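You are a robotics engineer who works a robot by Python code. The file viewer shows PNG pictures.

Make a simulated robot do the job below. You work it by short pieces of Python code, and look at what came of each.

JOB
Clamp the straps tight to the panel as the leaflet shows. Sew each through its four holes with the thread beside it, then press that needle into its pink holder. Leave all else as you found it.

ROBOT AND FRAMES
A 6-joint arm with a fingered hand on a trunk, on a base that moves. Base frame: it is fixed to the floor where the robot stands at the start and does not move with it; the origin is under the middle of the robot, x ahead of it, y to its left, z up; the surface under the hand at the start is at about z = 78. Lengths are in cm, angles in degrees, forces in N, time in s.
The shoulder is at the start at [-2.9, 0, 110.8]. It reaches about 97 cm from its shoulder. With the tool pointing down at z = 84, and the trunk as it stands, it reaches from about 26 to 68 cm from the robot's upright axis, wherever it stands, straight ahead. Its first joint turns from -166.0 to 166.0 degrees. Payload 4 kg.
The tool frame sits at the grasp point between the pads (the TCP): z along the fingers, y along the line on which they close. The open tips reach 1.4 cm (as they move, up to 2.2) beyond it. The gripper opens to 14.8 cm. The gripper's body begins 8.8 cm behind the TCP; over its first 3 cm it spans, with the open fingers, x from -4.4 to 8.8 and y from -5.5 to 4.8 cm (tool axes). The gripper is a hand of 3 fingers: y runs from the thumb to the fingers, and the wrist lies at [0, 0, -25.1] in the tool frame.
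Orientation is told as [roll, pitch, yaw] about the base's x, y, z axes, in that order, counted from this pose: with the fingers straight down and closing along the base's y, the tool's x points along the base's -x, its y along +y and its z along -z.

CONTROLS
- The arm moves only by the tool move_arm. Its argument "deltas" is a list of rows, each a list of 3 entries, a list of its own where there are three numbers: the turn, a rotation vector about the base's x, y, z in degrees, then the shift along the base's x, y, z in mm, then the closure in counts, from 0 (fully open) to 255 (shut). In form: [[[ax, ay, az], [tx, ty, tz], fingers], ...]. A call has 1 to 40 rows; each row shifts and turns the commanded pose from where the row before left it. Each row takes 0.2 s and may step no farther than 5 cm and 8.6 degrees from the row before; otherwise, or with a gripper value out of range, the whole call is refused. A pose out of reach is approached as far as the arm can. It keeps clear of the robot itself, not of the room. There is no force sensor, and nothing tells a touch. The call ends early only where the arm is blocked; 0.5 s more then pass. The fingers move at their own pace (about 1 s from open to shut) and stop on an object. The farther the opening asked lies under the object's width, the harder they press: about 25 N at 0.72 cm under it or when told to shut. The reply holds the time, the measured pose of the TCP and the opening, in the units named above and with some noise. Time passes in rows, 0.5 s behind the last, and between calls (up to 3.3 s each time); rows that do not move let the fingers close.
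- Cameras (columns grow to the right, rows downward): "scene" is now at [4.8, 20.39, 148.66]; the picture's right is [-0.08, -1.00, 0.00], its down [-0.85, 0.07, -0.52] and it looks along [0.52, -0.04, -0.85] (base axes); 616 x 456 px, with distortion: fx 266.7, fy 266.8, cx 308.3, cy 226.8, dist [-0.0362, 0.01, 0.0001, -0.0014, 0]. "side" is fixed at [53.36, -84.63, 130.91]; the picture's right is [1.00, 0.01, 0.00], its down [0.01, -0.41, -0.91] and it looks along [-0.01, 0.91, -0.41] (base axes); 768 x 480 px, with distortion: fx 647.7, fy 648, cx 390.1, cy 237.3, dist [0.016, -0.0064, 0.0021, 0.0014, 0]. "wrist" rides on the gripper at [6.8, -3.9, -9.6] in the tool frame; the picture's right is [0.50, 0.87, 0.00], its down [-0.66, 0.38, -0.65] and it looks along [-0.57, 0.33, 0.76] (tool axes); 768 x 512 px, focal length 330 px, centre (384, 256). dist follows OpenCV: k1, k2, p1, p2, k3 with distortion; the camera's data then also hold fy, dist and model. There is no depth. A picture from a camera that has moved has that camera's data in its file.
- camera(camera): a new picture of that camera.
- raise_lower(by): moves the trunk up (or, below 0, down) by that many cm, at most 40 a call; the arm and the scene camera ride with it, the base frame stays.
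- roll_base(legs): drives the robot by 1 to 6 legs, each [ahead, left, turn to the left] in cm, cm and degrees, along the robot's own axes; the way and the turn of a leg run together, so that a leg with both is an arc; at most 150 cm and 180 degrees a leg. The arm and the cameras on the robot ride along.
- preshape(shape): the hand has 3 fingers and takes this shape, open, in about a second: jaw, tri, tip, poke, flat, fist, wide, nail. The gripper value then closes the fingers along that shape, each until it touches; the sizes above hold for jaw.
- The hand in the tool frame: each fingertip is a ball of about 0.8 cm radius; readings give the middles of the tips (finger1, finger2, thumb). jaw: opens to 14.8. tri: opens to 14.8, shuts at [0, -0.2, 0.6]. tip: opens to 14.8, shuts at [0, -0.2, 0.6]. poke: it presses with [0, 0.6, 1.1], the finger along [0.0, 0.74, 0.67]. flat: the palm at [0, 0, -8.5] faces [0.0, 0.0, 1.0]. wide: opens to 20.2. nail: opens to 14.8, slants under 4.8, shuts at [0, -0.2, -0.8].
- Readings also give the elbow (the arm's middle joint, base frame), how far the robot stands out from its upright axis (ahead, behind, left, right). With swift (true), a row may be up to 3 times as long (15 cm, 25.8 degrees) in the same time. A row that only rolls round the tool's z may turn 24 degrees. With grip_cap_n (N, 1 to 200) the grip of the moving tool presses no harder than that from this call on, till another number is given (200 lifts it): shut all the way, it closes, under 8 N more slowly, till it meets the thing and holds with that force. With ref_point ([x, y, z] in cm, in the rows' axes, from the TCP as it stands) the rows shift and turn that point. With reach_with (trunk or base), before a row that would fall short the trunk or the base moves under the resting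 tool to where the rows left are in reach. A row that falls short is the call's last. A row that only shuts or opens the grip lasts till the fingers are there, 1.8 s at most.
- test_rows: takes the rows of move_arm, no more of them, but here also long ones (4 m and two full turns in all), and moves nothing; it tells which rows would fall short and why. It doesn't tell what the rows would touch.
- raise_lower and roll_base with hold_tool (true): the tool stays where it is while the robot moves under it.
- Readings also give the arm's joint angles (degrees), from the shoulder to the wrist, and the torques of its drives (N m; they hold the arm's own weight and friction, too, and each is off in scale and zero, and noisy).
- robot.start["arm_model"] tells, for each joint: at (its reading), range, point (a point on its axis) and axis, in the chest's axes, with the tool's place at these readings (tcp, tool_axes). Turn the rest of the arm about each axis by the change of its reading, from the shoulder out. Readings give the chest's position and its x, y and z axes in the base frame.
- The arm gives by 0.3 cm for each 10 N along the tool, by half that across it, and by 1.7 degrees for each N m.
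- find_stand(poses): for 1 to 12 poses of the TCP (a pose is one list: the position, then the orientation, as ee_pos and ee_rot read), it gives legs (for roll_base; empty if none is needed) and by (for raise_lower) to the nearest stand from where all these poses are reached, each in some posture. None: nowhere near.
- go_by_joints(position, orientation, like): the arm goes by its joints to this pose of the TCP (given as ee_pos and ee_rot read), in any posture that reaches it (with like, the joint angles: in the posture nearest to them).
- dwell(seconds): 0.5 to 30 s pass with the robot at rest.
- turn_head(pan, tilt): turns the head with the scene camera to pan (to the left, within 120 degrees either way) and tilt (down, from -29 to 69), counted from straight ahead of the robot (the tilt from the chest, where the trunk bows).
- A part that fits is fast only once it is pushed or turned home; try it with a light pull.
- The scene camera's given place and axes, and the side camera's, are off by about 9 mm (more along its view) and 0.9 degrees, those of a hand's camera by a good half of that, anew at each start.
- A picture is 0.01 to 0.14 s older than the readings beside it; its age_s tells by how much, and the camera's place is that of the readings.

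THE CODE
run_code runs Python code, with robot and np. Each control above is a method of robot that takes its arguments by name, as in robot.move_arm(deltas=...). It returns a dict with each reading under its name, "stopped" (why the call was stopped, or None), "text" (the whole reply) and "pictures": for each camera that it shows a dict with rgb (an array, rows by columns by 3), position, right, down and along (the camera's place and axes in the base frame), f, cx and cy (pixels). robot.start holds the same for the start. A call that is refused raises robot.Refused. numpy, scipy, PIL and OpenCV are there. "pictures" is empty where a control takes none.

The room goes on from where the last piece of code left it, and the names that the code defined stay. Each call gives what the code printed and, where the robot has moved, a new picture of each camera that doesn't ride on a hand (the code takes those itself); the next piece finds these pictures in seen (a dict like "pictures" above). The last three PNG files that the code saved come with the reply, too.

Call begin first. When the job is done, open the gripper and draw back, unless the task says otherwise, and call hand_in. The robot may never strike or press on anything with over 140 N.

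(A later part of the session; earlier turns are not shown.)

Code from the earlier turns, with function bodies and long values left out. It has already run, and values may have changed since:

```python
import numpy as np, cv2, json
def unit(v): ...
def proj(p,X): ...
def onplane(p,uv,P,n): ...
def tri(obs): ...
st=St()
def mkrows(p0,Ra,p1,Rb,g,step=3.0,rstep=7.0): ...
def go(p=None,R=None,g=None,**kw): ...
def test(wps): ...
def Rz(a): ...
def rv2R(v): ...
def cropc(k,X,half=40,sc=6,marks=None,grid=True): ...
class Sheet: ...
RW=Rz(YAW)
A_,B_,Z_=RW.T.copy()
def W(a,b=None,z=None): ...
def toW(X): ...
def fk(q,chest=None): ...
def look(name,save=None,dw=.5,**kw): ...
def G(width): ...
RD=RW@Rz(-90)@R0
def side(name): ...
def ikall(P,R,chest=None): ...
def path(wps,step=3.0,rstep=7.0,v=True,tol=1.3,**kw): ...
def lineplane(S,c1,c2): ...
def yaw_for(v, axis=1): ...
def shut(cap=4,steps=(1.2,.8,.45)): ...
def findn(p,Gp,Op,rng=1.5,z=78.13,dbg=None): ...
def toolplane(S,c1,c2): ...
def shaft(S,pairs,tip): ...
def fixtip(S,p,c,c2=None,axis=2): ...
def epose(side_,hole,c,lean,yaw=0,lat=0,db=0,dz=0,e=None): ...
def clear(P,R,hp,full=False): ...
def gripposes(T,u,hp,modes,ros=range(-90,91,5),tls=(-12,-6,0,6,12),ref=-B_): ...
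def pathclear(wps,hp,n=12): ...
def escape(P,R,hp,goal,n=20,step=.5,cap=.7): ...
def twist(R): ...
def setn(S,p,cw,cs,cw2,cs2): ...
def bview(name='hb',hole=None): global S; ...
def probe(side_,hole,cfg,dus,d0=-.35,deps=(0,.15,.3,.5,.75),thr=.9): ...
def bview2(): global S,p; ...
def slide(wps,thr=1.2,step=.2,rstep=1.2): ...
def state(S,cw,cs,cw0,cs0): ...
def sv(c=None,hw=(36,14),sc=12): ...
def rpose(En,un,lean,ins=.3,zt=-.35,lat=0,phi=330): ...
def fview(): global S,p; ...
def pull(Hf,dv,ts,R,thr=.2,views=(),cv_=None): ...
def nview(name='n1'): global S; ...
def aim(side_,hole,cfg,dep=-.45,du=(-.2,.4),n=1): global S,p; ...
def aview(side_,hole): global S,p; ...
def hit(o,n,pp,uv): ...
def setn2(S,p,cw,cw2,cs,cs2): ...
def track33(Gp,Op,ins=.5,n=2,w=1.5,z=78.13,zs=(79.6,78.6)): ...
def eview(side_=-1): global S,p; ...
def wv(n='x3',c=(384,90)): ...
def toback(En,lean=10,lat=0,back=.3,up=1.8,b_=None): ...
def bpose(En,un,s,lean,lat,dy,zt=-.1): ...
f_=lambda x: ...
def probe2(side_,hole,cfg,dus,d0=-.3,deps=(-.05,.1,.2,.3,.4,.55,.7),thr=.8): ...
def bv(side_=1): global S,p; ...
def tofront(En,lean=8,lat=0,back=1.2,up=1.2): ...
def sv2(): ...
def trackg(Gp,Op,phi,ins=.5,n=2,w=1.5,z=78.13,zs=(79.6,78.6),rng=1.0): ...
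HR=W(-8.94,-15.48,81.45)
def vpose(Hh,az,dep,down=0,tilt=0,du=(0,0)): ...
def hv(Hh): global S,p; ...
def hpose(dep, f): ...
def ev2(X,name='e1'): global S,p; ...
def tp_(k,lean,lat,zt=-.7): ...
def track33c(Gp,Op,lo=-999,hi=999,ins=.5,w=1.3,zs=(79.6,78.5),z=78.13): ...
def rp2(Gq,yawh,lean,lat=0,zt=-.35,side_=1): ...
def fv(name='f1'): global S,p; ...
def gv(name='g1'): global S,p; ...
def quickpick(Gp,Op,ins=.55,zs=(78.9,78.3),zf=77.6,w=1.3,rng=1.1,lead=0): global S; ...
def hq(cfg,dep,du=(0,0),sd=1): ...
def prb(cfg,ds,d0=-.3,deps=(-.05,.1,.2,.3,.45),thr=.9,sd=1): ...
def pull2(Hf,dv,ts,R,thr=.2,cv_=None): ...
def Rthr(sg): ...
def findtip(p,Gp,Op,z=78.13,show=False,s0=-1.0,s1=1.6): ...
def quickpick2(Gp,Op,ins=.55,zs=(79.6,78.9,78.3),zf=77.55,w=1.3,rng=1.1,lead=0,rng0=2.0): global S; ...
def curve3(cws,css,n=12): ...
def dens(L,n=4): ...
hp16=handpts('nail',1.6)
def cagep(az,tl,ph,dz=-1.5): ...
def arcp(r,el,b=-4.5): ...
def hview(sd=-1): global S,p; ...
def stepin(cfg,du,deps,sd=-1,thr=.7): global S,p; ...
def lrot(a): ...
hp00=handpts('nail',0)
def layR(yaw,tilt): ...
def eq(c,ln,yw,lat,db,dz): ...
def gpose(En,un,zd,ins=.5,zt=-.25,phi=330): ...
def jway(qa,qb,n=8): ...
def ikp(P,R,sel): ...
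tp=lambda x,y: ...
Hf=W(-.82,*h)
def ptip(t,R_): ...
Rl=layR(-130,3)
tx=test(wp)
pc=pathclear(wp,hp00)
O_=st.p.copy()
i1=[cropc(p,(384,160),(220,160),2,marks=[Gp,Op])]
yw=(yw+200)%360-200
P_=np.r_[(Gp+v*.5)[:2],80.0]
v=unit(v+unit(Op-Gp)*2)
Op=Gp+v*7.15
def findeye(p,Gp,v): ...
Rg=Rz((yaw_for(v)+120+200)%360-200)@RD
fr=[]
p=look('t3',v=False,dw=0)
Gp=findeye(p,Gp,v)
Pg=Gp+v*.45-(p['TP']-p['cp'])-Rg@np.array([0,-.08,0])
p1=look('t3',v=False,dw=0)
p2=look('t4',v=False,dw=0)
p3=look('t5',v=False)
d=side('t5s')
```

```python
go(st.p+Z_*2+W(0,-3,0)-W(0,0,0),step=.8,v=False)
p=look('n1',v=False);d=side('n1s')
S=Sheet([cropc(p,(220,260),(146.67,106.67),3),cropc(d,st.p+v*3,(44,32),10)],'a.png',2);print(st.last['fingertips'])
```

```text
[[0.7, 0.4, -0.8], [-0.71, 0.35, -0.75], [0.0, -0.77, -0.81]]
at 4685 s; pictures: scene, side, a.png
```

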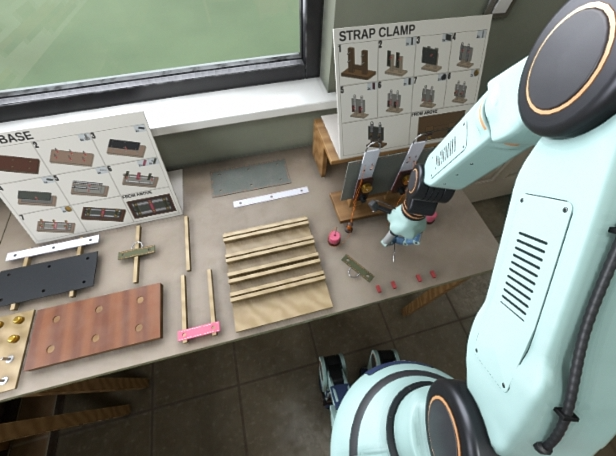

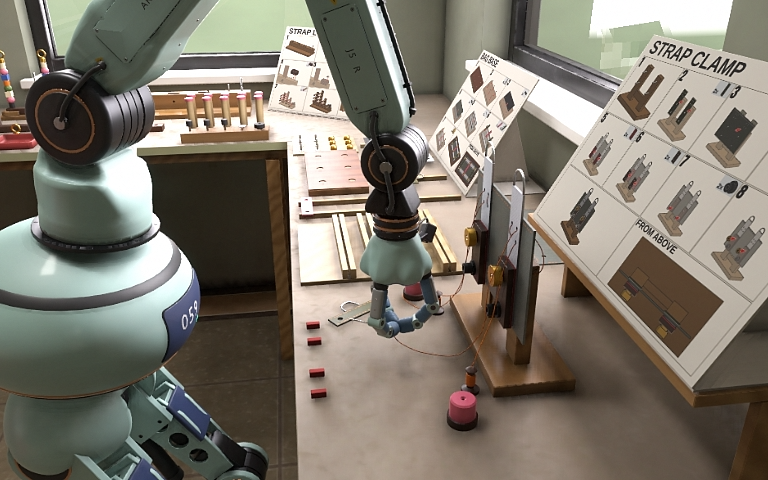

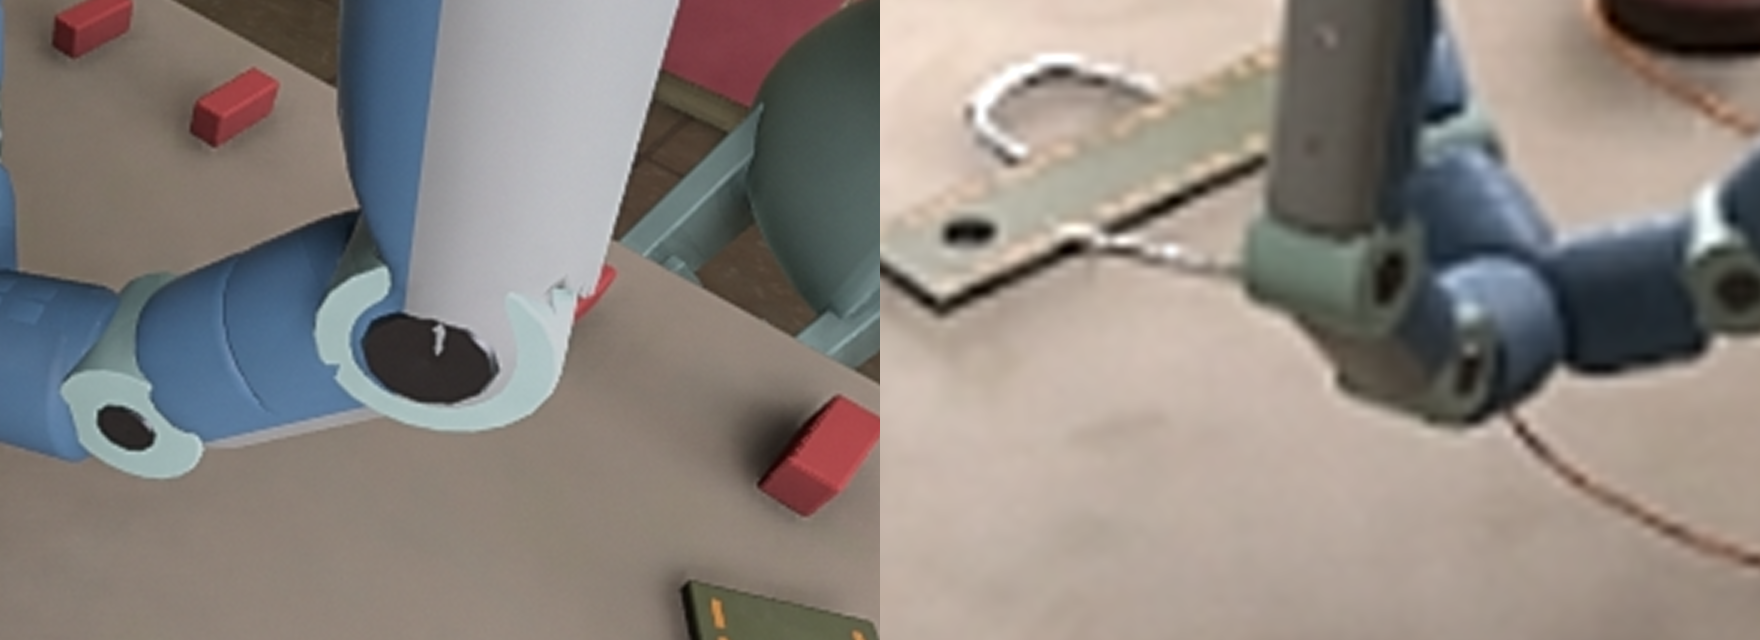

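```python
dv=RW@unit(np.array([-.6,-.07,.8]))
R_=Rz(-55)@RD;n=R_@np.array([np.cos(np.radians(30)),np.sin(np.radians(30)),0]);print(n@RW)
Rp=rv2R(np.cross(Z_,n)*np.radians(22))@R_
wp=[(W(-17,-3,92),Rz(-62)@RD),(Hf+dv*18,Rp),(Hf+dv*31,Rp)]
for w in wp+[(Hf+dv*46,Rp)]: print(np.round(ikp(*w,0)),np.round(toW(w[0]),1))
tx=test(wp+[(Hf+dv*46,Rp)]);pc=pathclear(wp,hp00);print(tx,np.array(pc));assert 'every' in tx and min(pc)>.3
path(wp,step=1.5,rstep=5,v=False,tol=2)
fr=pull2(Hf,dv,[34,36,38,40,41.5],Rp,thr=.25,cv_=W(0,-7,97))
S=Sheet(fr,'a.png',5)
```

```text
[1.   0.09 0.  ]
[ 15.  14.   0. 125.   4.  33.  34.] [-17.  -3.  92.]
[14. 19.  0. 78. -8. 94. 32.] [-11.6  -8.1 113.6]
[ 19.   7.   0.  79. -10. 104.  25.] [-19.4  -9.  124. ]
[ 29.  -1.   0.  70. -13. 119.  11.] [-28.4 -10.1 135.9]
would fall short: row 4 (row 4: joint 5 at its end (1 is at the shoulder); short by 3.1 cm and 0.0 degrees; the last pose is in reach with the trunk moved by 5.0 cm; with reach_with the robot looks for a place from which the rows are in reach)
fingertips at the last pose, as now bent (base frame): [[42.2, -19.1, 136.4], [41.2, -20.0, 136.8], [41.0, -18.8, 136.8]] [3.72 6.04 8.81]
Traceback (most recent call last):
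  File "code636", line 6, in <module>
    tx=test(wp+[(Hf+dv*46,Rp)]);pc=pathclear(wp,hp00);print(tx,np.array(pc));assert 'every' in tx and min(pc)>.3
                                                                                    ^^^^^^^^^^^^^^^^^^^^^^^^^^^^
AssertionError
at 4685 s; pictures: scene, side
```

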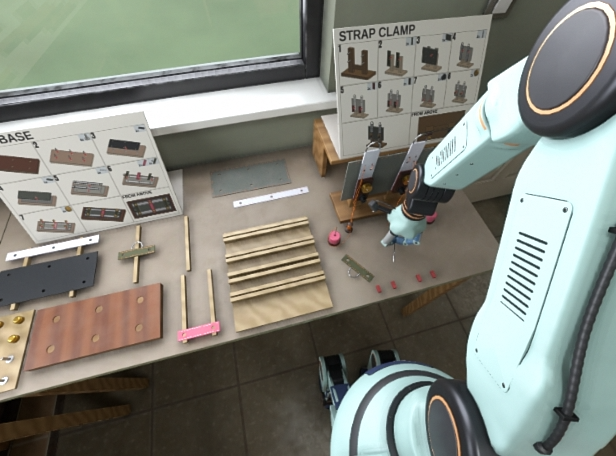

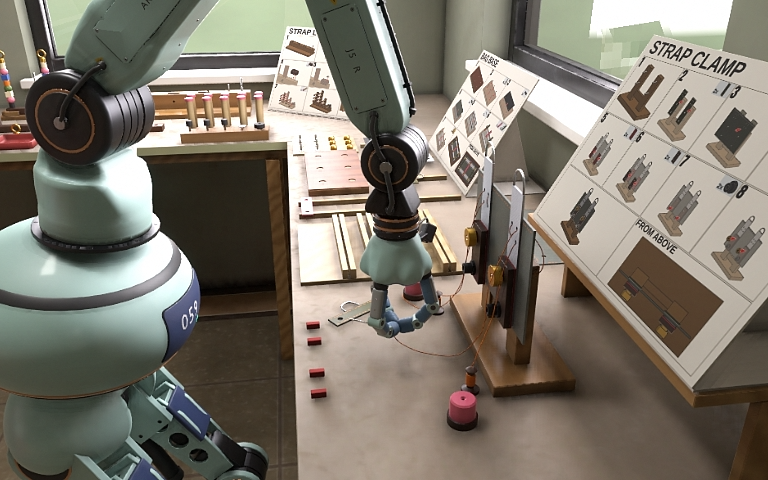

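```python
Rp=rv2R(np.cross(Z_,n)*np.radians(14))@R_
wp=[(W(-17,-3,92),Rz(-62)@RD),(Hf+dv*18,Rp),(Hf+dv*31,Rp)]
tx=test(wp+[(Hf+dv*46,Rp)]);pc=pathclear(wp,hp00);print(tx,np.array(pc));assert 'every' in tx and min(pc)>.3
path(wp,step=1.5,rstep=5,v=False,tol=2)
fr=pull2(Hf,dv,[35,38,40,41.5],Rp,thr=.25,cv_=W(0,-7,97))
S=Sheet(fr,'a.png',4)
```

```text
every row is in reach
fingertips at the last pose, as now bent (base frame): [[42.1, -19.2, 136.5], [41.1, -20.1, 136.8], [40.9, -18.9, 136.8]] [3.72 6.42 9.68]
35 [-0.29 -0.    0.01] | 38 [ 0.13 -0.01 -0.04] | 40 [ 0.14 -0.02 -0.03] | 41.5 [ 0.19 -0.02 -0.  ] |
at 4704 s; pictures: scene, side
```

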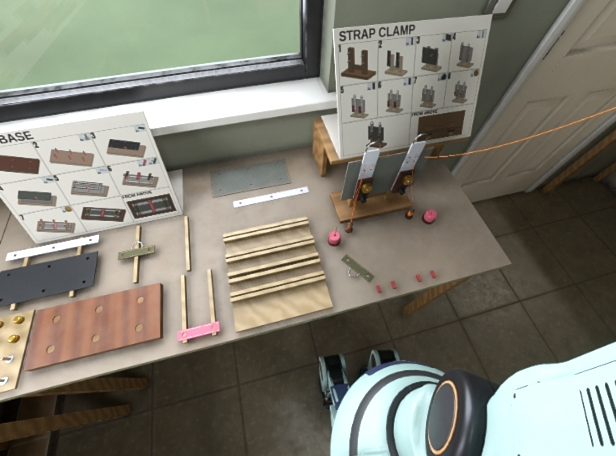

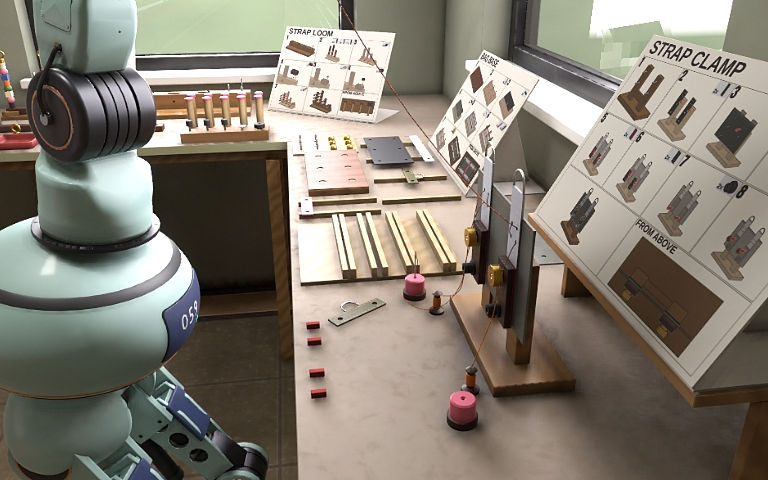

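```python
fr=pull2(Hf,dv,[42.3,43,43.5,44,44.4,44.8,45.2,45.6,46],Rp,thr=.3,cv_=W(0,-7,97))
p=look('r5r',v=False);d=side('s')
S=Sheet([cropc(p,(384,256),(352,256),1.25),cropc(d,W(-1,-7,92),(110,80),4)],'a.png',2);print(st.last['fingertips'])
```

```text
42.3 [ 0.13  0.01 -0.02] | 43 [ 0.26  0.03 -0.04] | 43.5 [ 0.23  0.01 -0.02] | 44 [ 0.36  0.01 -0.02] | 44.4 [0.26 0.01 0.01] | 44.8 [ 0.29 -0.05  0.05] | 45.2 [ 0.29 -0.07  0.09] | 45.6 [-0.12 -0.22  0.25] | STOP
[[0.7, 0.4, -0.8], [-0.71, 0.35, -0.75], [0.0, -0.77, -0.81]]
at 4720 s; pictures: scene, side, a.png
```

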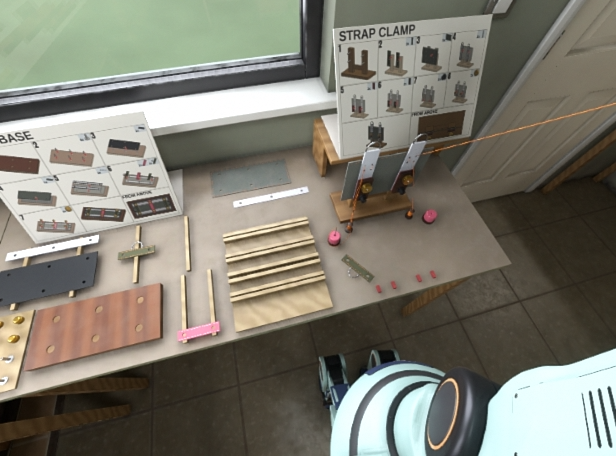

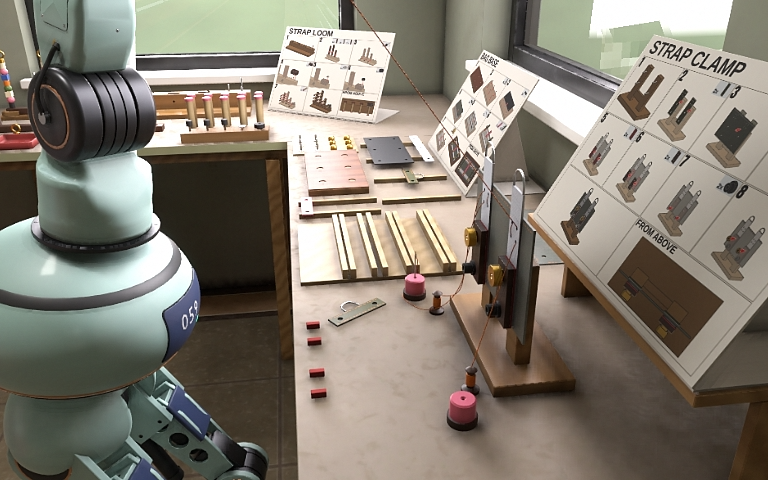

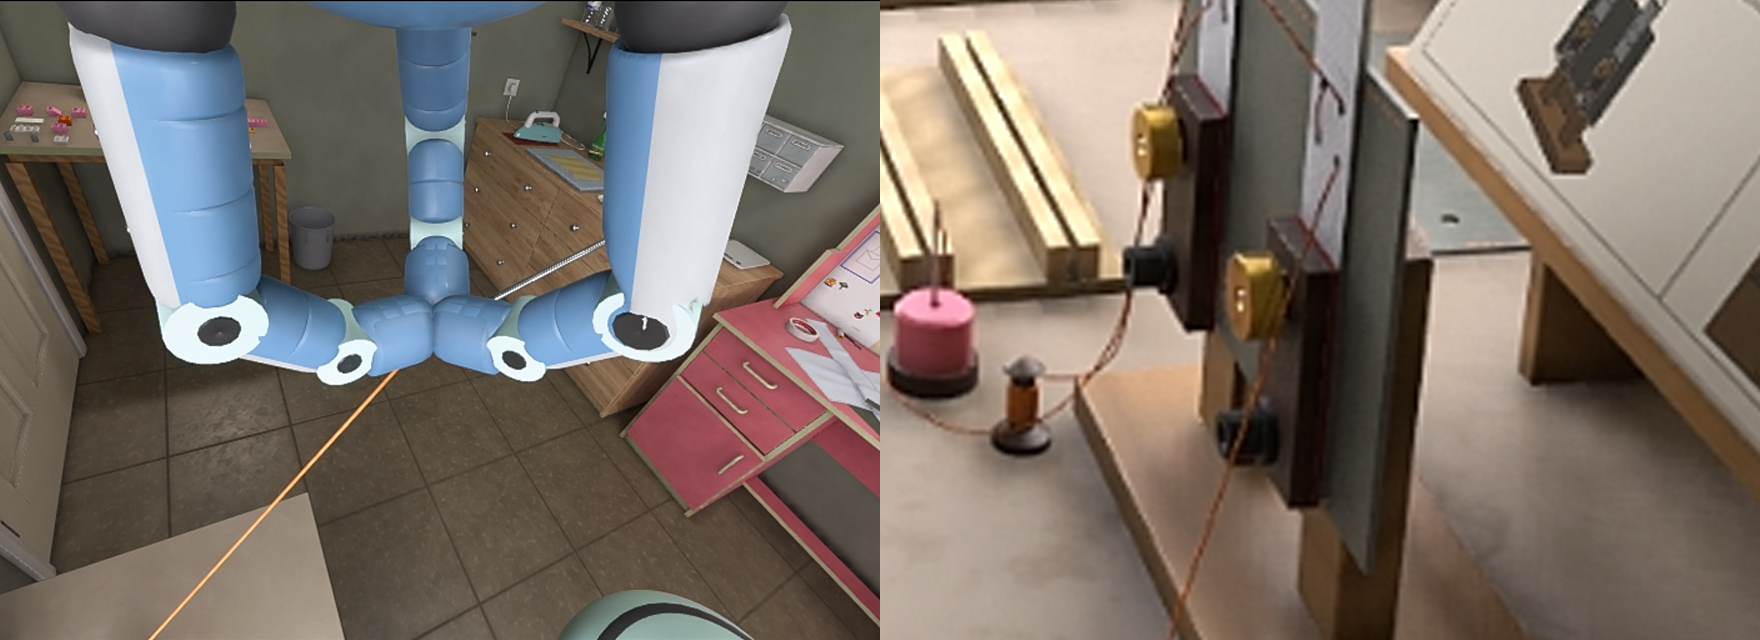

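```python
fr=pull2(Hf,dv,[45.75,45.9],Rp,thr=.2,cv_=W(0,-7,97))
wp=[(Hf+dv*40,Rp),(W(-20,-6,115),Rz(-60)@RD),(W(-17,-3,100),Rz(-60)@RD)]
tx=test(wp);assert 'every' in tx
path(wp,step=1.5,rstep=5,v=False,tol=2)
p=look('n1',v=False);d=side('n1s')
S=Sheet([cropc(p,(290,260),(146.67,106.67),3),cropc(d,st.p-A_*3,(55,40),8),cropc(d,W(-8,-5,88),(137.5,100),3.2)],'a.png',2);print(st.last['fingertips'])
```

```text
45.75 [-0.07 -0.07  0.05] | 45.9 [-0.26 -0.07  0.05] | [[0.7, 0.4, -0.8], [-0.71, 0.35, -0.75], [0.0, -0.77, -0.81]]
at 4731 s; pictures: scene, side, a.png
```

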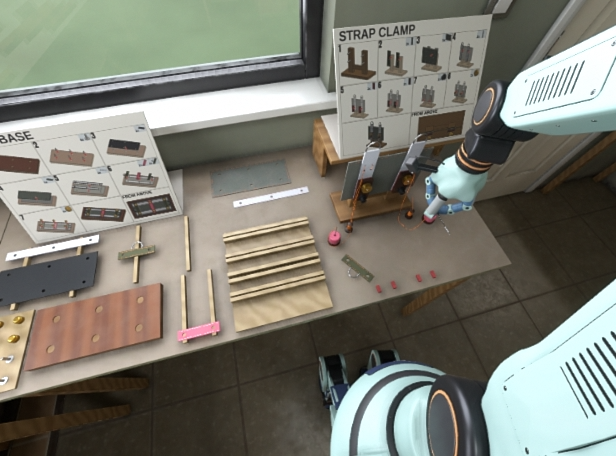

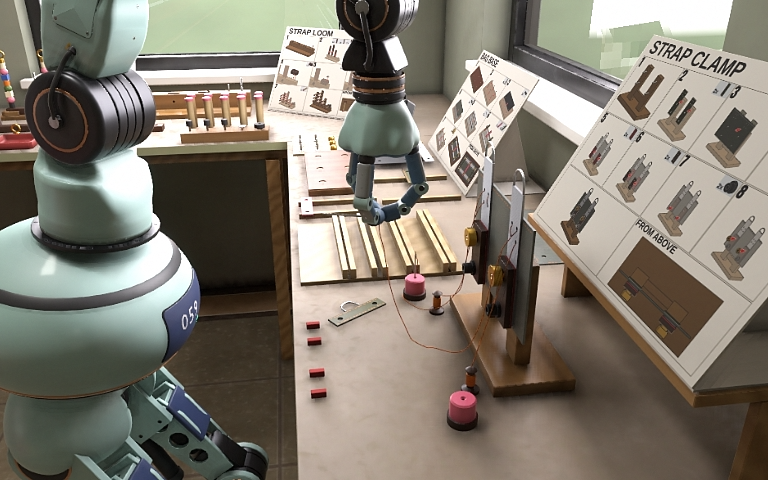

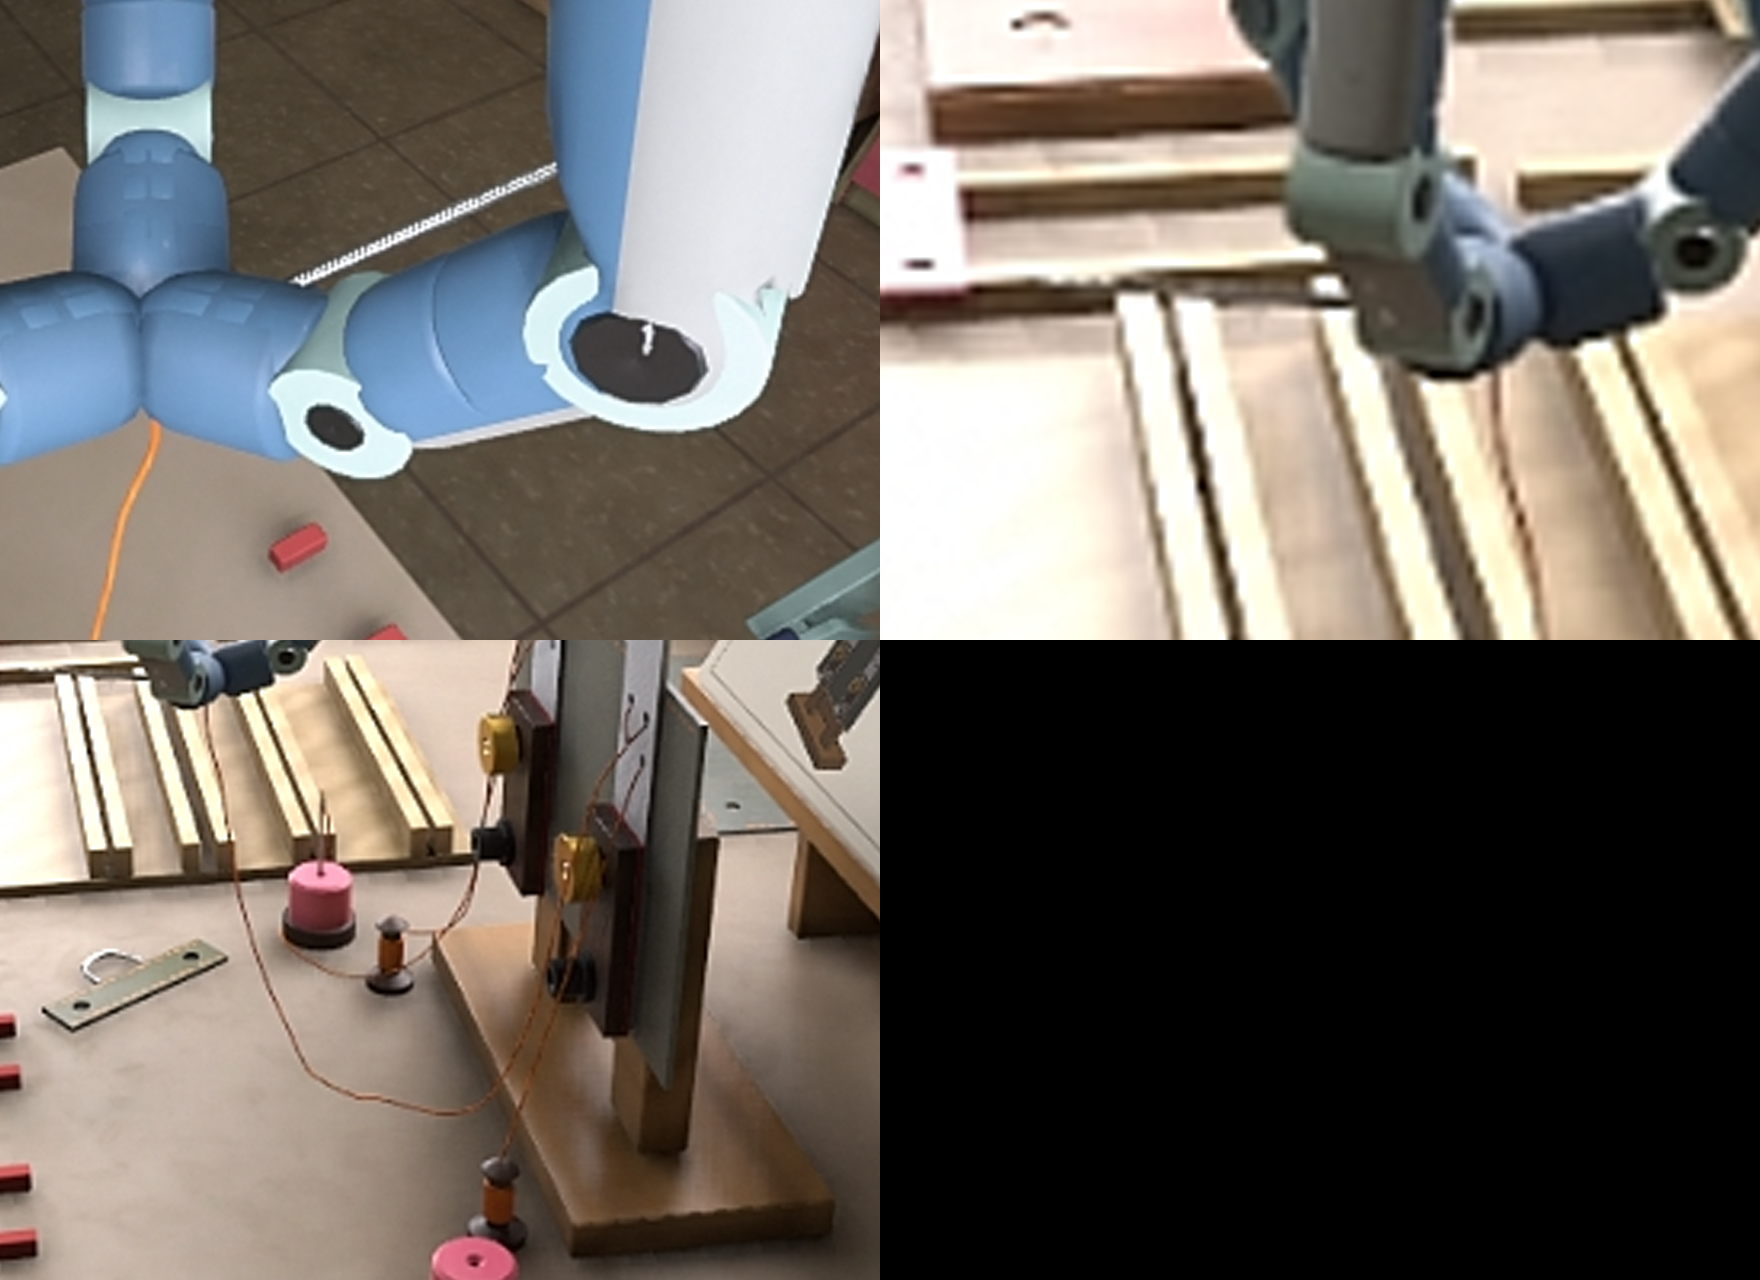

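```python
o1,n1=lineplane(S,(297,281),(555,168));o2,n2=lineplane(S,(1035,279),(1330,300))
T=hit(o1,n1,*S(1035,279));st.nt=p['TR'].T@(T-p['TP']);dd=p['TR'].T@unit(np.cross(n1,n2));dd*=np.sign(dd@st.nt);st.ng=st.nt-dd*7.15
print(st.nt,st.ng,np.degrees(np.arcsin(-dd[2])),np.degrees(np.arctan2(dd[1],dd[0])))
print(toW(HR))
for az in (-30,-45,-60,-75,-90):
    for tl in (10,17):
        P_,R_=vpose(HR,az,2.5,tilt=tl);print(az,tl,np.round(toW(P_),1),np.round(R_[:,2]@RW,2),np.round(clear(P_,R_,hp00,True)[0],2),clear(P_,R_,hp00,True)[1],[np.round(q) for q in ikall(P_,R_) if abs(q[4])<100])
```

```text
[-5.97 -4.07 -0.82] [-0.13 -0.01 -0.07] 6.022017783286792 -145.14450539839078
[ -8.94 -15.48  81.45]
-30 10 [ -7.8 -16.1  86.1] [ 0.86 -0.5  -0.07] 1.62 [ 0.   -5.1  -4.02  0.92] [array([  24.,   59.,    0.,  131.,   -4., -104.,   57.])]
-30 17 [ -7.  -16.5  85.9] [ 0.85 -0.49 -0.19] 1.59 [ 0.   -5.1  -4.02  0.92] [array([ 24.,  54.,   0., 132.,  -4., -93.,  58.])]
-45 10 [ -8.  -16.4  86.1] [ 0.71 -0.71 -0.07] 0.99 [ 0.   -5.1  -4.02  0.92] [array([  13.,   59.,    0.,  129.,   23., -100.,   63.])]
-45 17 [ -7.4 -17.   85.9] [ 0.69 -0.69 -0.19] 1.27 [ 0.   -5.1  -4.02  0.92] [array([ 14.,  54.,   0., 131.,  21., -90.,  62.])]
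-60 10 [ -8.2 -16.6  86.1] [ 0.5  -0.86 -0.07] 0.95 [ 0.   -5.1  -4.02  0.92] [array([  4.,  58.,   0., 124.,  46., -93.,  63.])]
-60 17 [ -7.8 -17.3  85.9] [ 0.49 -0.85 -0.19] 0.69 [  7.3  -4.3 -10.8   2. ] [array([  6.,  53.,   0., 126.,  43., -84.,  61.])]
-75 10 [ -8.5 -16.7  86.1] [ 0.26 -0.96 -0.07] -1.16 [  7.3  -4.3 -10.8   2. ] [array([ -1.,  58.,   0., 116.,  66., -87.,  57.])]
-75 17 [ -8.3 -17.6  85.9] [ 0.25 -0.95 -0.19] -1.96 [  7.3  -4.3 -10.8   2. ] [array([  1.,  53.,   0., 118.,  64., -79.,  55.])]
-90 10 [ -8.9 -16.8  86.1] [ 0.   -1.   -0.07] -2.0 [  7.3  -4.3 -10.8   2. ] [array([ -3.,  59.,   0., 105.,  84., -86.,  48.]), array([  -3.,   59.,    0.,  105.,  -96.,   86., -132.])]
-90 17 [ -8.9 -17.7  85.9] [ 0.   -0.98 -0.19] -2.0 [  7.3  -4.3 -10.8   2. ] [array([ -1.,  55.,   0., 107.,  83., -78.,  46.]), array([  -1.,   55.,    0.,  107.,  -97.,   78., -134.])]
at 4731 s; pictures: none, as the robot has not moved
```

```python
azH=-38
Pb,Rb=vpose(HR,azH,-3.0,tilt=13);qb=ikp(Pb,Rb,0);print(toW(Pb),qb)
Pa,Ra=W(-16,-11,90),Rz(-97)@RD;qa=ikp(Pa,Ra,0);print(qa)
jw=jway(qa,qb,8);print([np.round(toW(w[0]),1) for w in jw])
ts=np.linspace(0,1,9)[1:]
jw2=[]
for t_,w in zip(ts,jw):
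    lin=Pa+(Pb-Pa)*t_;jw2.append((w[0]+(lin-w[0])*.75,w[1]))
for w in jw2: print(np.round(toW(w[0]),1),np.round(ikp(*w,0)),'tip',np.round(toW(w[0]+w[1]@st.nt),1))
wp=[(Pa,Ra)]+jw2
tx=test(wp);pc=pathclear(wp,hp00);print(tx,np.array(pc))
```

```text
[ -7.57 -16.47  91.52] [ 18.57  47.03   0.   136.61   9.5  -94.08  59.75]
[ 24.38  21.82   0.   116.32   6.21  34.29  57.99]
[array([-13.3, -13. ,  87. ]), array([-10.9, -14.8,  85.1]), array([ -9. , -16.3,  84.1]), array([ -7.5, -17.5,  84. ]), array([ -6.7, -18.1,  84.9]), array([ -6.4, -18.2,  86.5]), array([ -6.7, -17.7,  88.7]), array([ -7.6, -16.5,  91.5])]
[-14.5 -12.   89.4] [ 24.  20.   0. 122.   6.  20.  59.] tip [-20.   -7.2  88.9]
[-13.1 -13.   89.1] [ 23.  20.   0. 127.   2.   5.  64.] tip [-18.4  -8.3  87.3]
[-11.9 -13.9  88.9] [ 22.  21.   0. 132.  11. -11.  56.] tip [-16.8  -9.5  85.9]
[-10.7 -14.7  89.1] [ 21.  24.   0. 135.  10. -28.  58.] tip [-15.2 -10.7  84.9]
[ -9.7 -15.3  89.4] [ 20.  28.   0. 138.  10. -46.  59.] tip [-13.6 -12.   84.3]
[ -8.8 -15.9  90. ] [ 19.  34.   0. 139.  10. -63.  59.] tip [-12.  -13.2  84. ]
[ -8.1 -16.2  90.7] [ 19.  40.   0. 139.  10. -79.  60.] tip [-10.4 -14.4  84. ]
[ -7.6 -16.5  91.5] [ 19.  47.   0. 137.   9. -94.  60.] tip [ -8.9 -15.5  84.5]
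would fall short: row 4 (row 4: the arm can't take that pose from this posture; short by 1.2 cm and 8.0 degrees; another posture of the arm reaches the last pose; with reach_with the robot looks for a place from which the rows are in reach)
fingertips at the last pose, as now bent (base frame): [[62.1, -21.7, 92.4], [61.7, -22.3, 91.2], [62.2, -21.2, 91.2]] [5.4  5.4  5.45 5.62 5.91 5.98 5.86 5.34 4.95]
at 4731 s; pictures: scene, side
```

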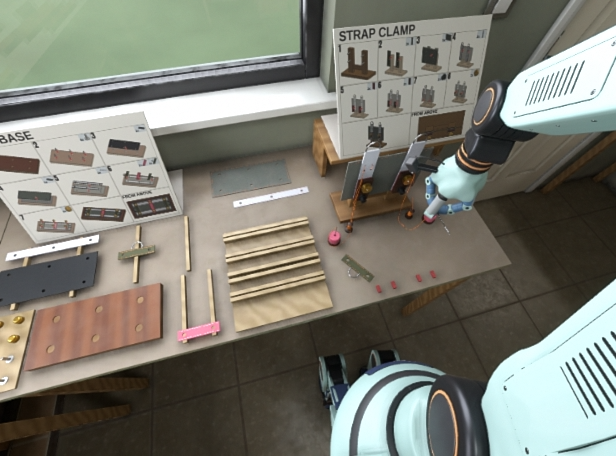

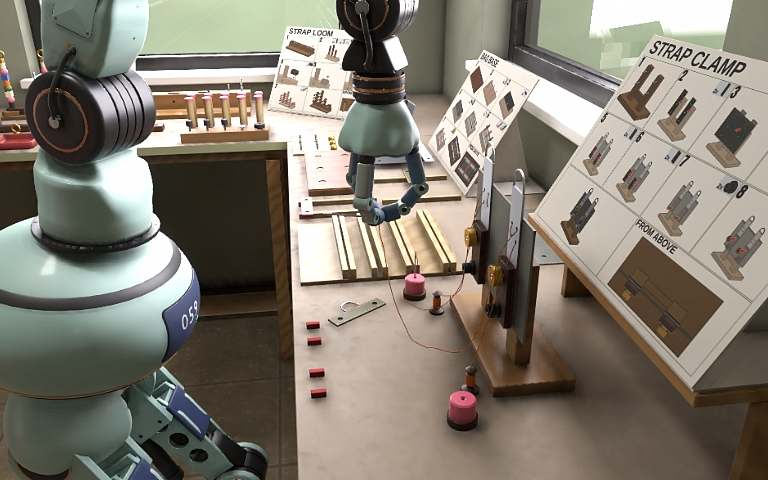

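```python
def rowsof(wps,p_,R_,step,rstep):
    rows=[]
    for P1,R1 in wps: rows+=mkrows(p_,R_,P1,R1,st.g,step,rstep);p_,R_=np.array(P1,float),R1
    return rows
wp0=[(W(-18,-7,97),Rz(-80)@RD),(Pa,Ra)]
path(wp0,step=1.5,rstep=6,v=False,tol=2);qa=np.array(st.last['joint angles']);print(qa,ikp(Pa,Ra,0))
Qs=[]
for t_,w in zip(ts,jw2):
    q=ikp(*w,0);ql=qa+(qb-qa)*t_;q[4]=ql[4];q[6]=ql[6];q[0]=ql[0];Qs.append(q)
jw3=[fk(q) for q in Qs[:-1]]+[(Pb,Rb)]
print([np.round(toW(w[0]),1) for w in jw3])
rows=rowsof(jw3,st.p,st.R,1.5,4.5);print(len(rows));print(robot.test_rows(deltas=rows[:40])['text'],np.array(pathclear(jw3,hp00)))
```

```text
[ 24.3  21.8   0.  116.2   5.6  34.3  58.6] [ 24.37  21.78   0.   116.39   6.21  34.25  58.  ]
[array([-14.5, -12. ,  89.4]), array([-13.1, -13. ,  89.1]), array([-11.9, -14. ,  89. ]), array([-10.8, -15. ,  89.1]), array([ -9.9, -15.8,  89.5]), array([ -9.1, -16.4,  90. ]), array([ -8.3, -16.6,  90.7]), array([ -7.6, -16.5,  91.5])]
24
every row is in reach
fingertips at the last pose, as now bent (base frame): [[62.2, -21.7, 92.4], [61.7, -22.3, 91.2], [62.3, -21.2, 91.2]] [5.4  5.44 5.65 6.01 6.23 6.15 5.67 4.95]
at 4734 s; pictures: scene, side
```

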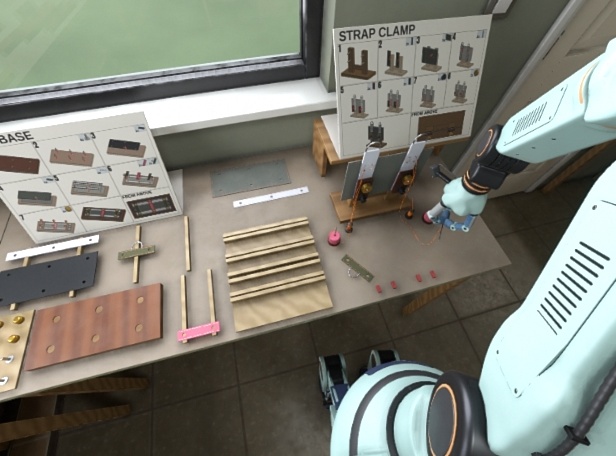

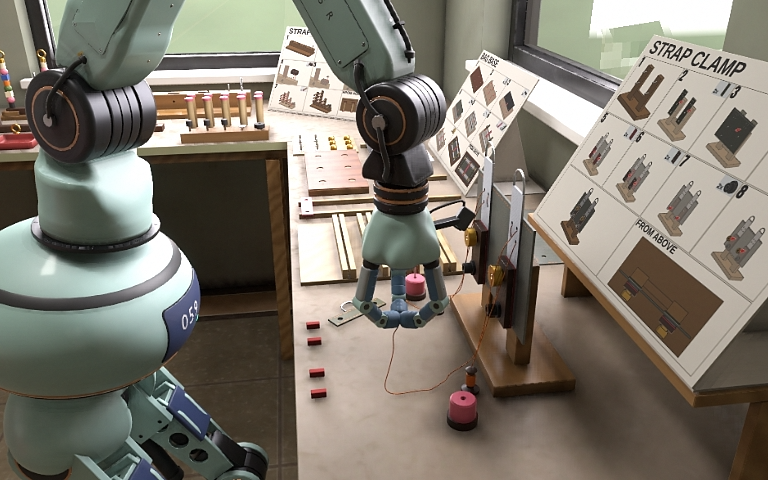

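```python
path(jw3,step=1.5,rstep=4.5,v=False,tol=2);print(st.last['joint angles'])
hv(HR)
```

```text
[18.7, 47.1, 0.0, 136.7, 9.4, -94.5, 59.7]
tip [ -9.04 -15.55  84.45] 0 [[0.7, 0.4, -0.8], [-0.71, 0.35, -0.75], [0.0, -0.77, -0.81]]
at 4739 s; pictures: scene, side, a.png
```

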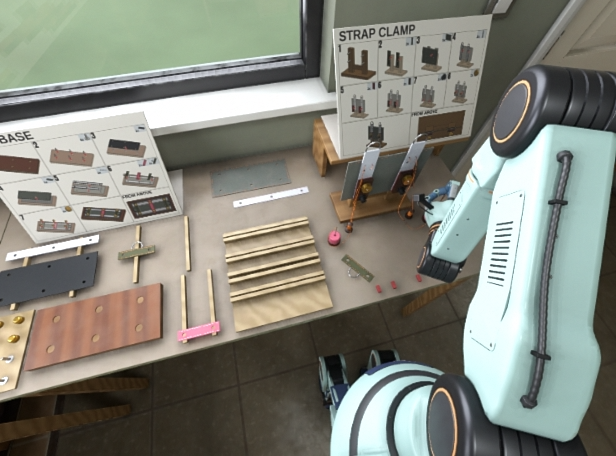

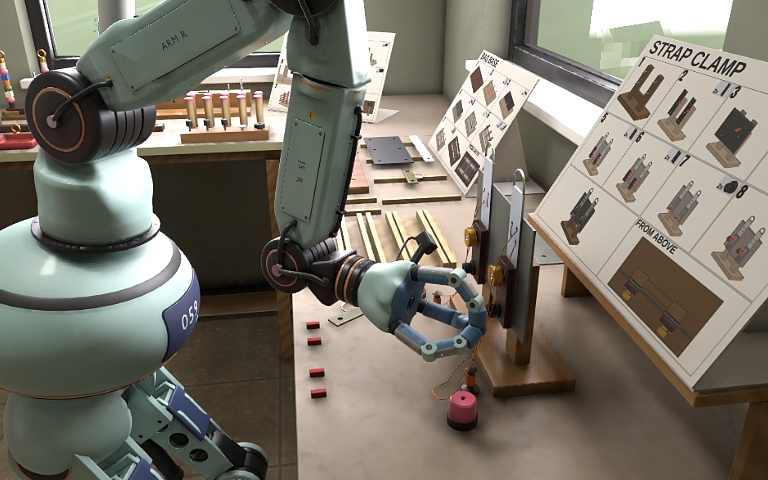

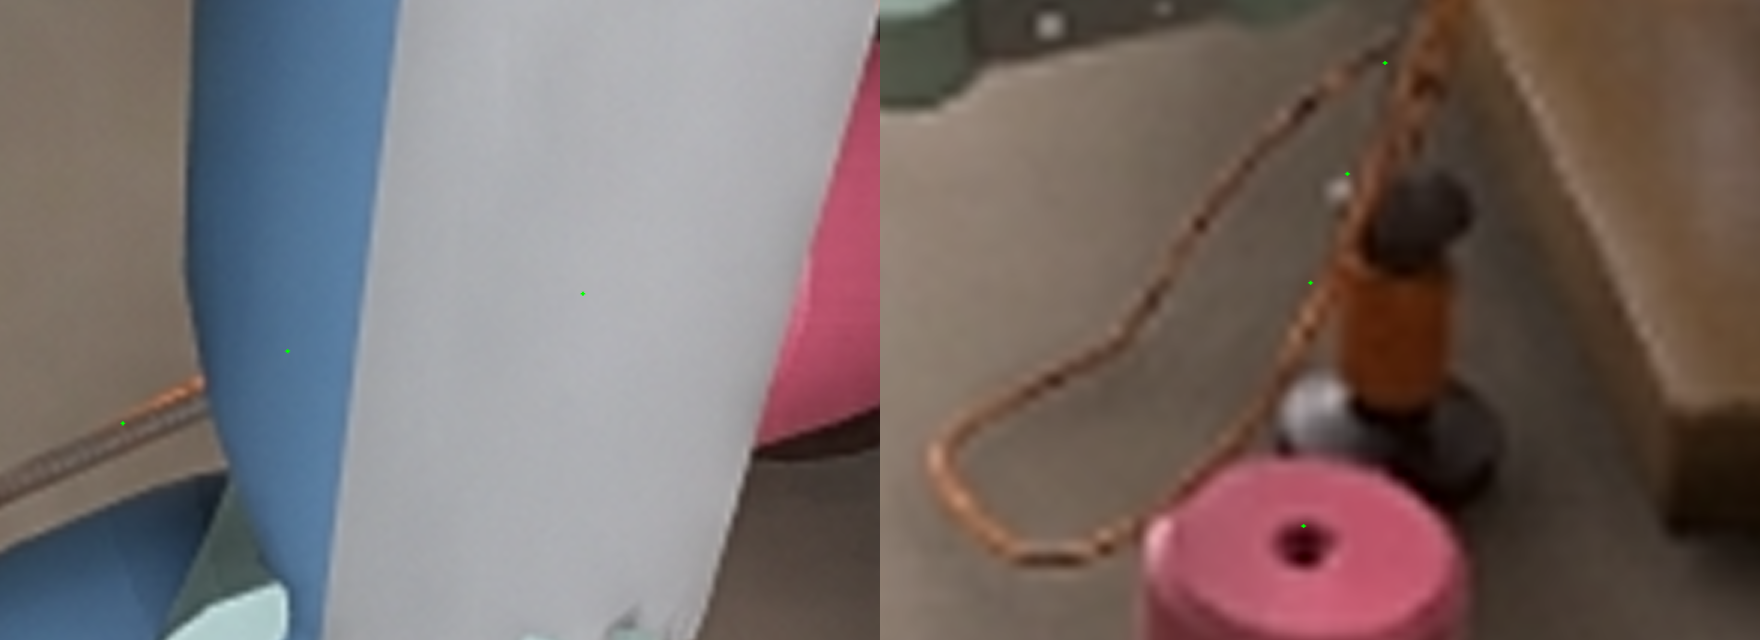

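```python
go(Pb+Z_*4.5,Rb,step=1,v=False);go(Pb+Z_*3.5,Rb,step=1,v=False)
p=look('h1',v=False);i1=[cropc(p,HR,(73.34,53.34),6,marks=[HR])];print((p['TP']-p['cp'])@RW,p['nloc'])
d=side('h1s');i1+=[cropc(d,HR+Z_*1,(27.5,20),16,marks=[HR])]
go(Pb-Z_*1.7,Rb,step=.8,v=False)
p=look('h2',v=False);print((p['TP']-p['cp'])@RW,p['nloc']);ds=[side('h2s') for i in range(4)];d=dict(ds[0]);d['rgb']=np.mean([x['rgb'] for x in ds],0).astype(np.uint8)
mk=[p['TP']+p['TR']@(st.nt*t+st.ng*(1-t)) for t in (1,.8,.6,.4)]+[HR]
c2=cropc(d,HR+Z_*1.8,(27.5,20),16,marks=mk);c2=(cv2.convertScaleAbs(c2[0],alpha=1.6,beta=-20),)+c2[1:]
S=Sheet(i1+[cropc(p,mk[2],(110,80),4,marks=mk),c2],'a.png',2)
```

```text
[-0.16  0.02 -0.07] 0
[-0.07 -0.03  0.04] 0
at 4746 s; pictures: scene, side, a.png
```

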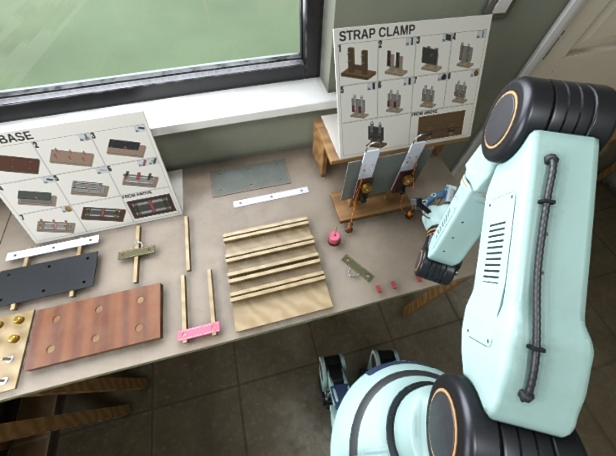

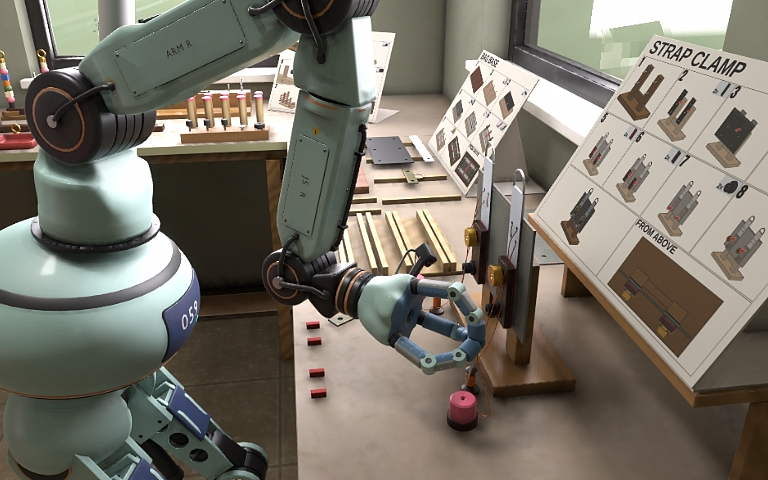

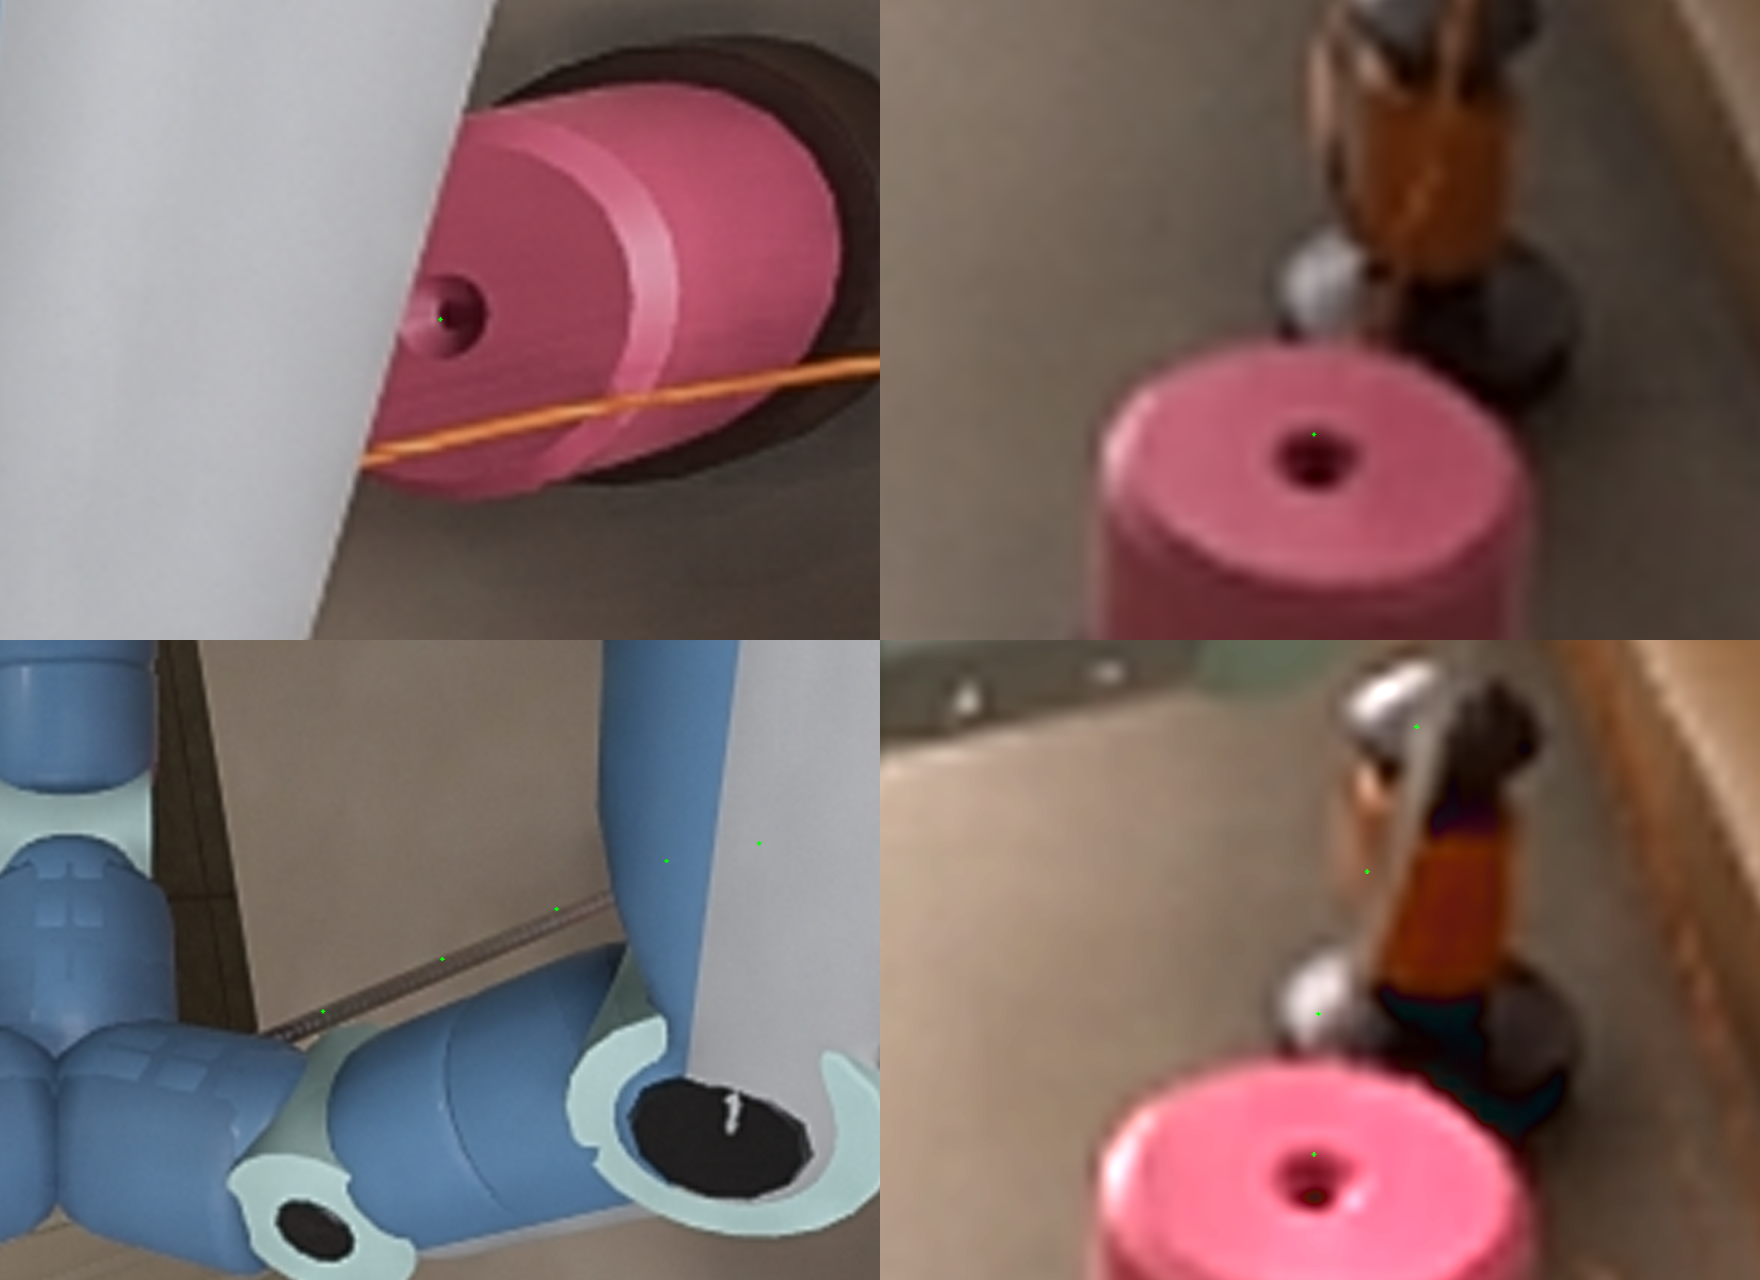

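```python
HRm=onplane(*S(442,316),W(0,0,81.45),Z_);print(toW(HRm),toW(tri([S(442,316),S(1316,457)])[0]))
dS=np.array(S(1316,457)[1])-proj(d,HRm);print(dS)
def Sc(x,y):
    p_,uv=S(x,y);return (p_,np.array(uv)-dS) if p_['cam']!='wrist' else (p_,uv)
o1,n1=lineplane(Sc,(270,1038),(608,897));o2,n2=lineplane(Sc,(1443,700),(1362,985))
dd=unit(np.cross(n1,n2));dd*=-np.sign(dd[2]);X=hit(o1,n1,*Sc(1362,985));print(toW(X),dd@RW)
Xt=p['TR'].T@(X-p['TP']);dt_=p['TR'].T@dd;s_=-(Xt-np.array([0,-.08,-.1]))@dt_;print(Xt,dt_,'closest to centre',Xt+dt_*s_,s_)
```

```text
[ -8.96 -15.46  81.45] [ -8.94 -15.56  81.3 ]
[0.37 1.51]
[ -8.76 -15.66  83.32] [-0.15  0.1  -0.98]
[-5.48 -3.78 -0.62] [-0.83 -0.56 -0.06] closest to centre [-0.   -0.07 -0.23] -6.628522880669721
at 4746 s; pictures: none, as the robot has not moved
```

```python
st.nt=Xt+dt_*.45;st.ng=st.nt-dt_*7.15;off=p['TP']-p['cp']
def hview2():
    global S,p,d
    p=look('h2',v=False);ds=[side('h2s') for i in range(4)];d=dict(ds[0]);d['rgb']=np.mean([x['rgb'] for x in ds],0).astype(np.uint8);d['cx']=d['cx']+dS[0];d['cy']=d['cy']+dS[1]
    mk=[p['TP']+p['TR']@(st.nt*t+st.ng*(1-t)) for t in (1,.8,.6,.4)]+[HRm];print('tip',toW(mk[0]),(p['TP']-p['cp'])@RW,st.last['fingertips'])
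    c2=cropc(d,HRm+Z_*1.2,(27.5,20),16,marks=mk);c2=(cv2.convertScaleAbs(c2[0],alpha=1.3,beta=-10),)+c2[1:]
    S=Sheet([cropc(p,mk[2],(110,80),4,marks=mk),c2],'a.png',2)
go(HRm+Z_*.25-Rb@st.nt-off,Rb,step=.4,v=False);hview2()
```

```text
tip [ -8.92 -15.55  81.65] [-0.06 -0.09 -0.  ] [[0.7, 0.4, -0.8], [-0.71, 0.35, -0.75], [0.0, -0.77, -0.81]]
at 4748 s; pictures: scene, side, a.png
```

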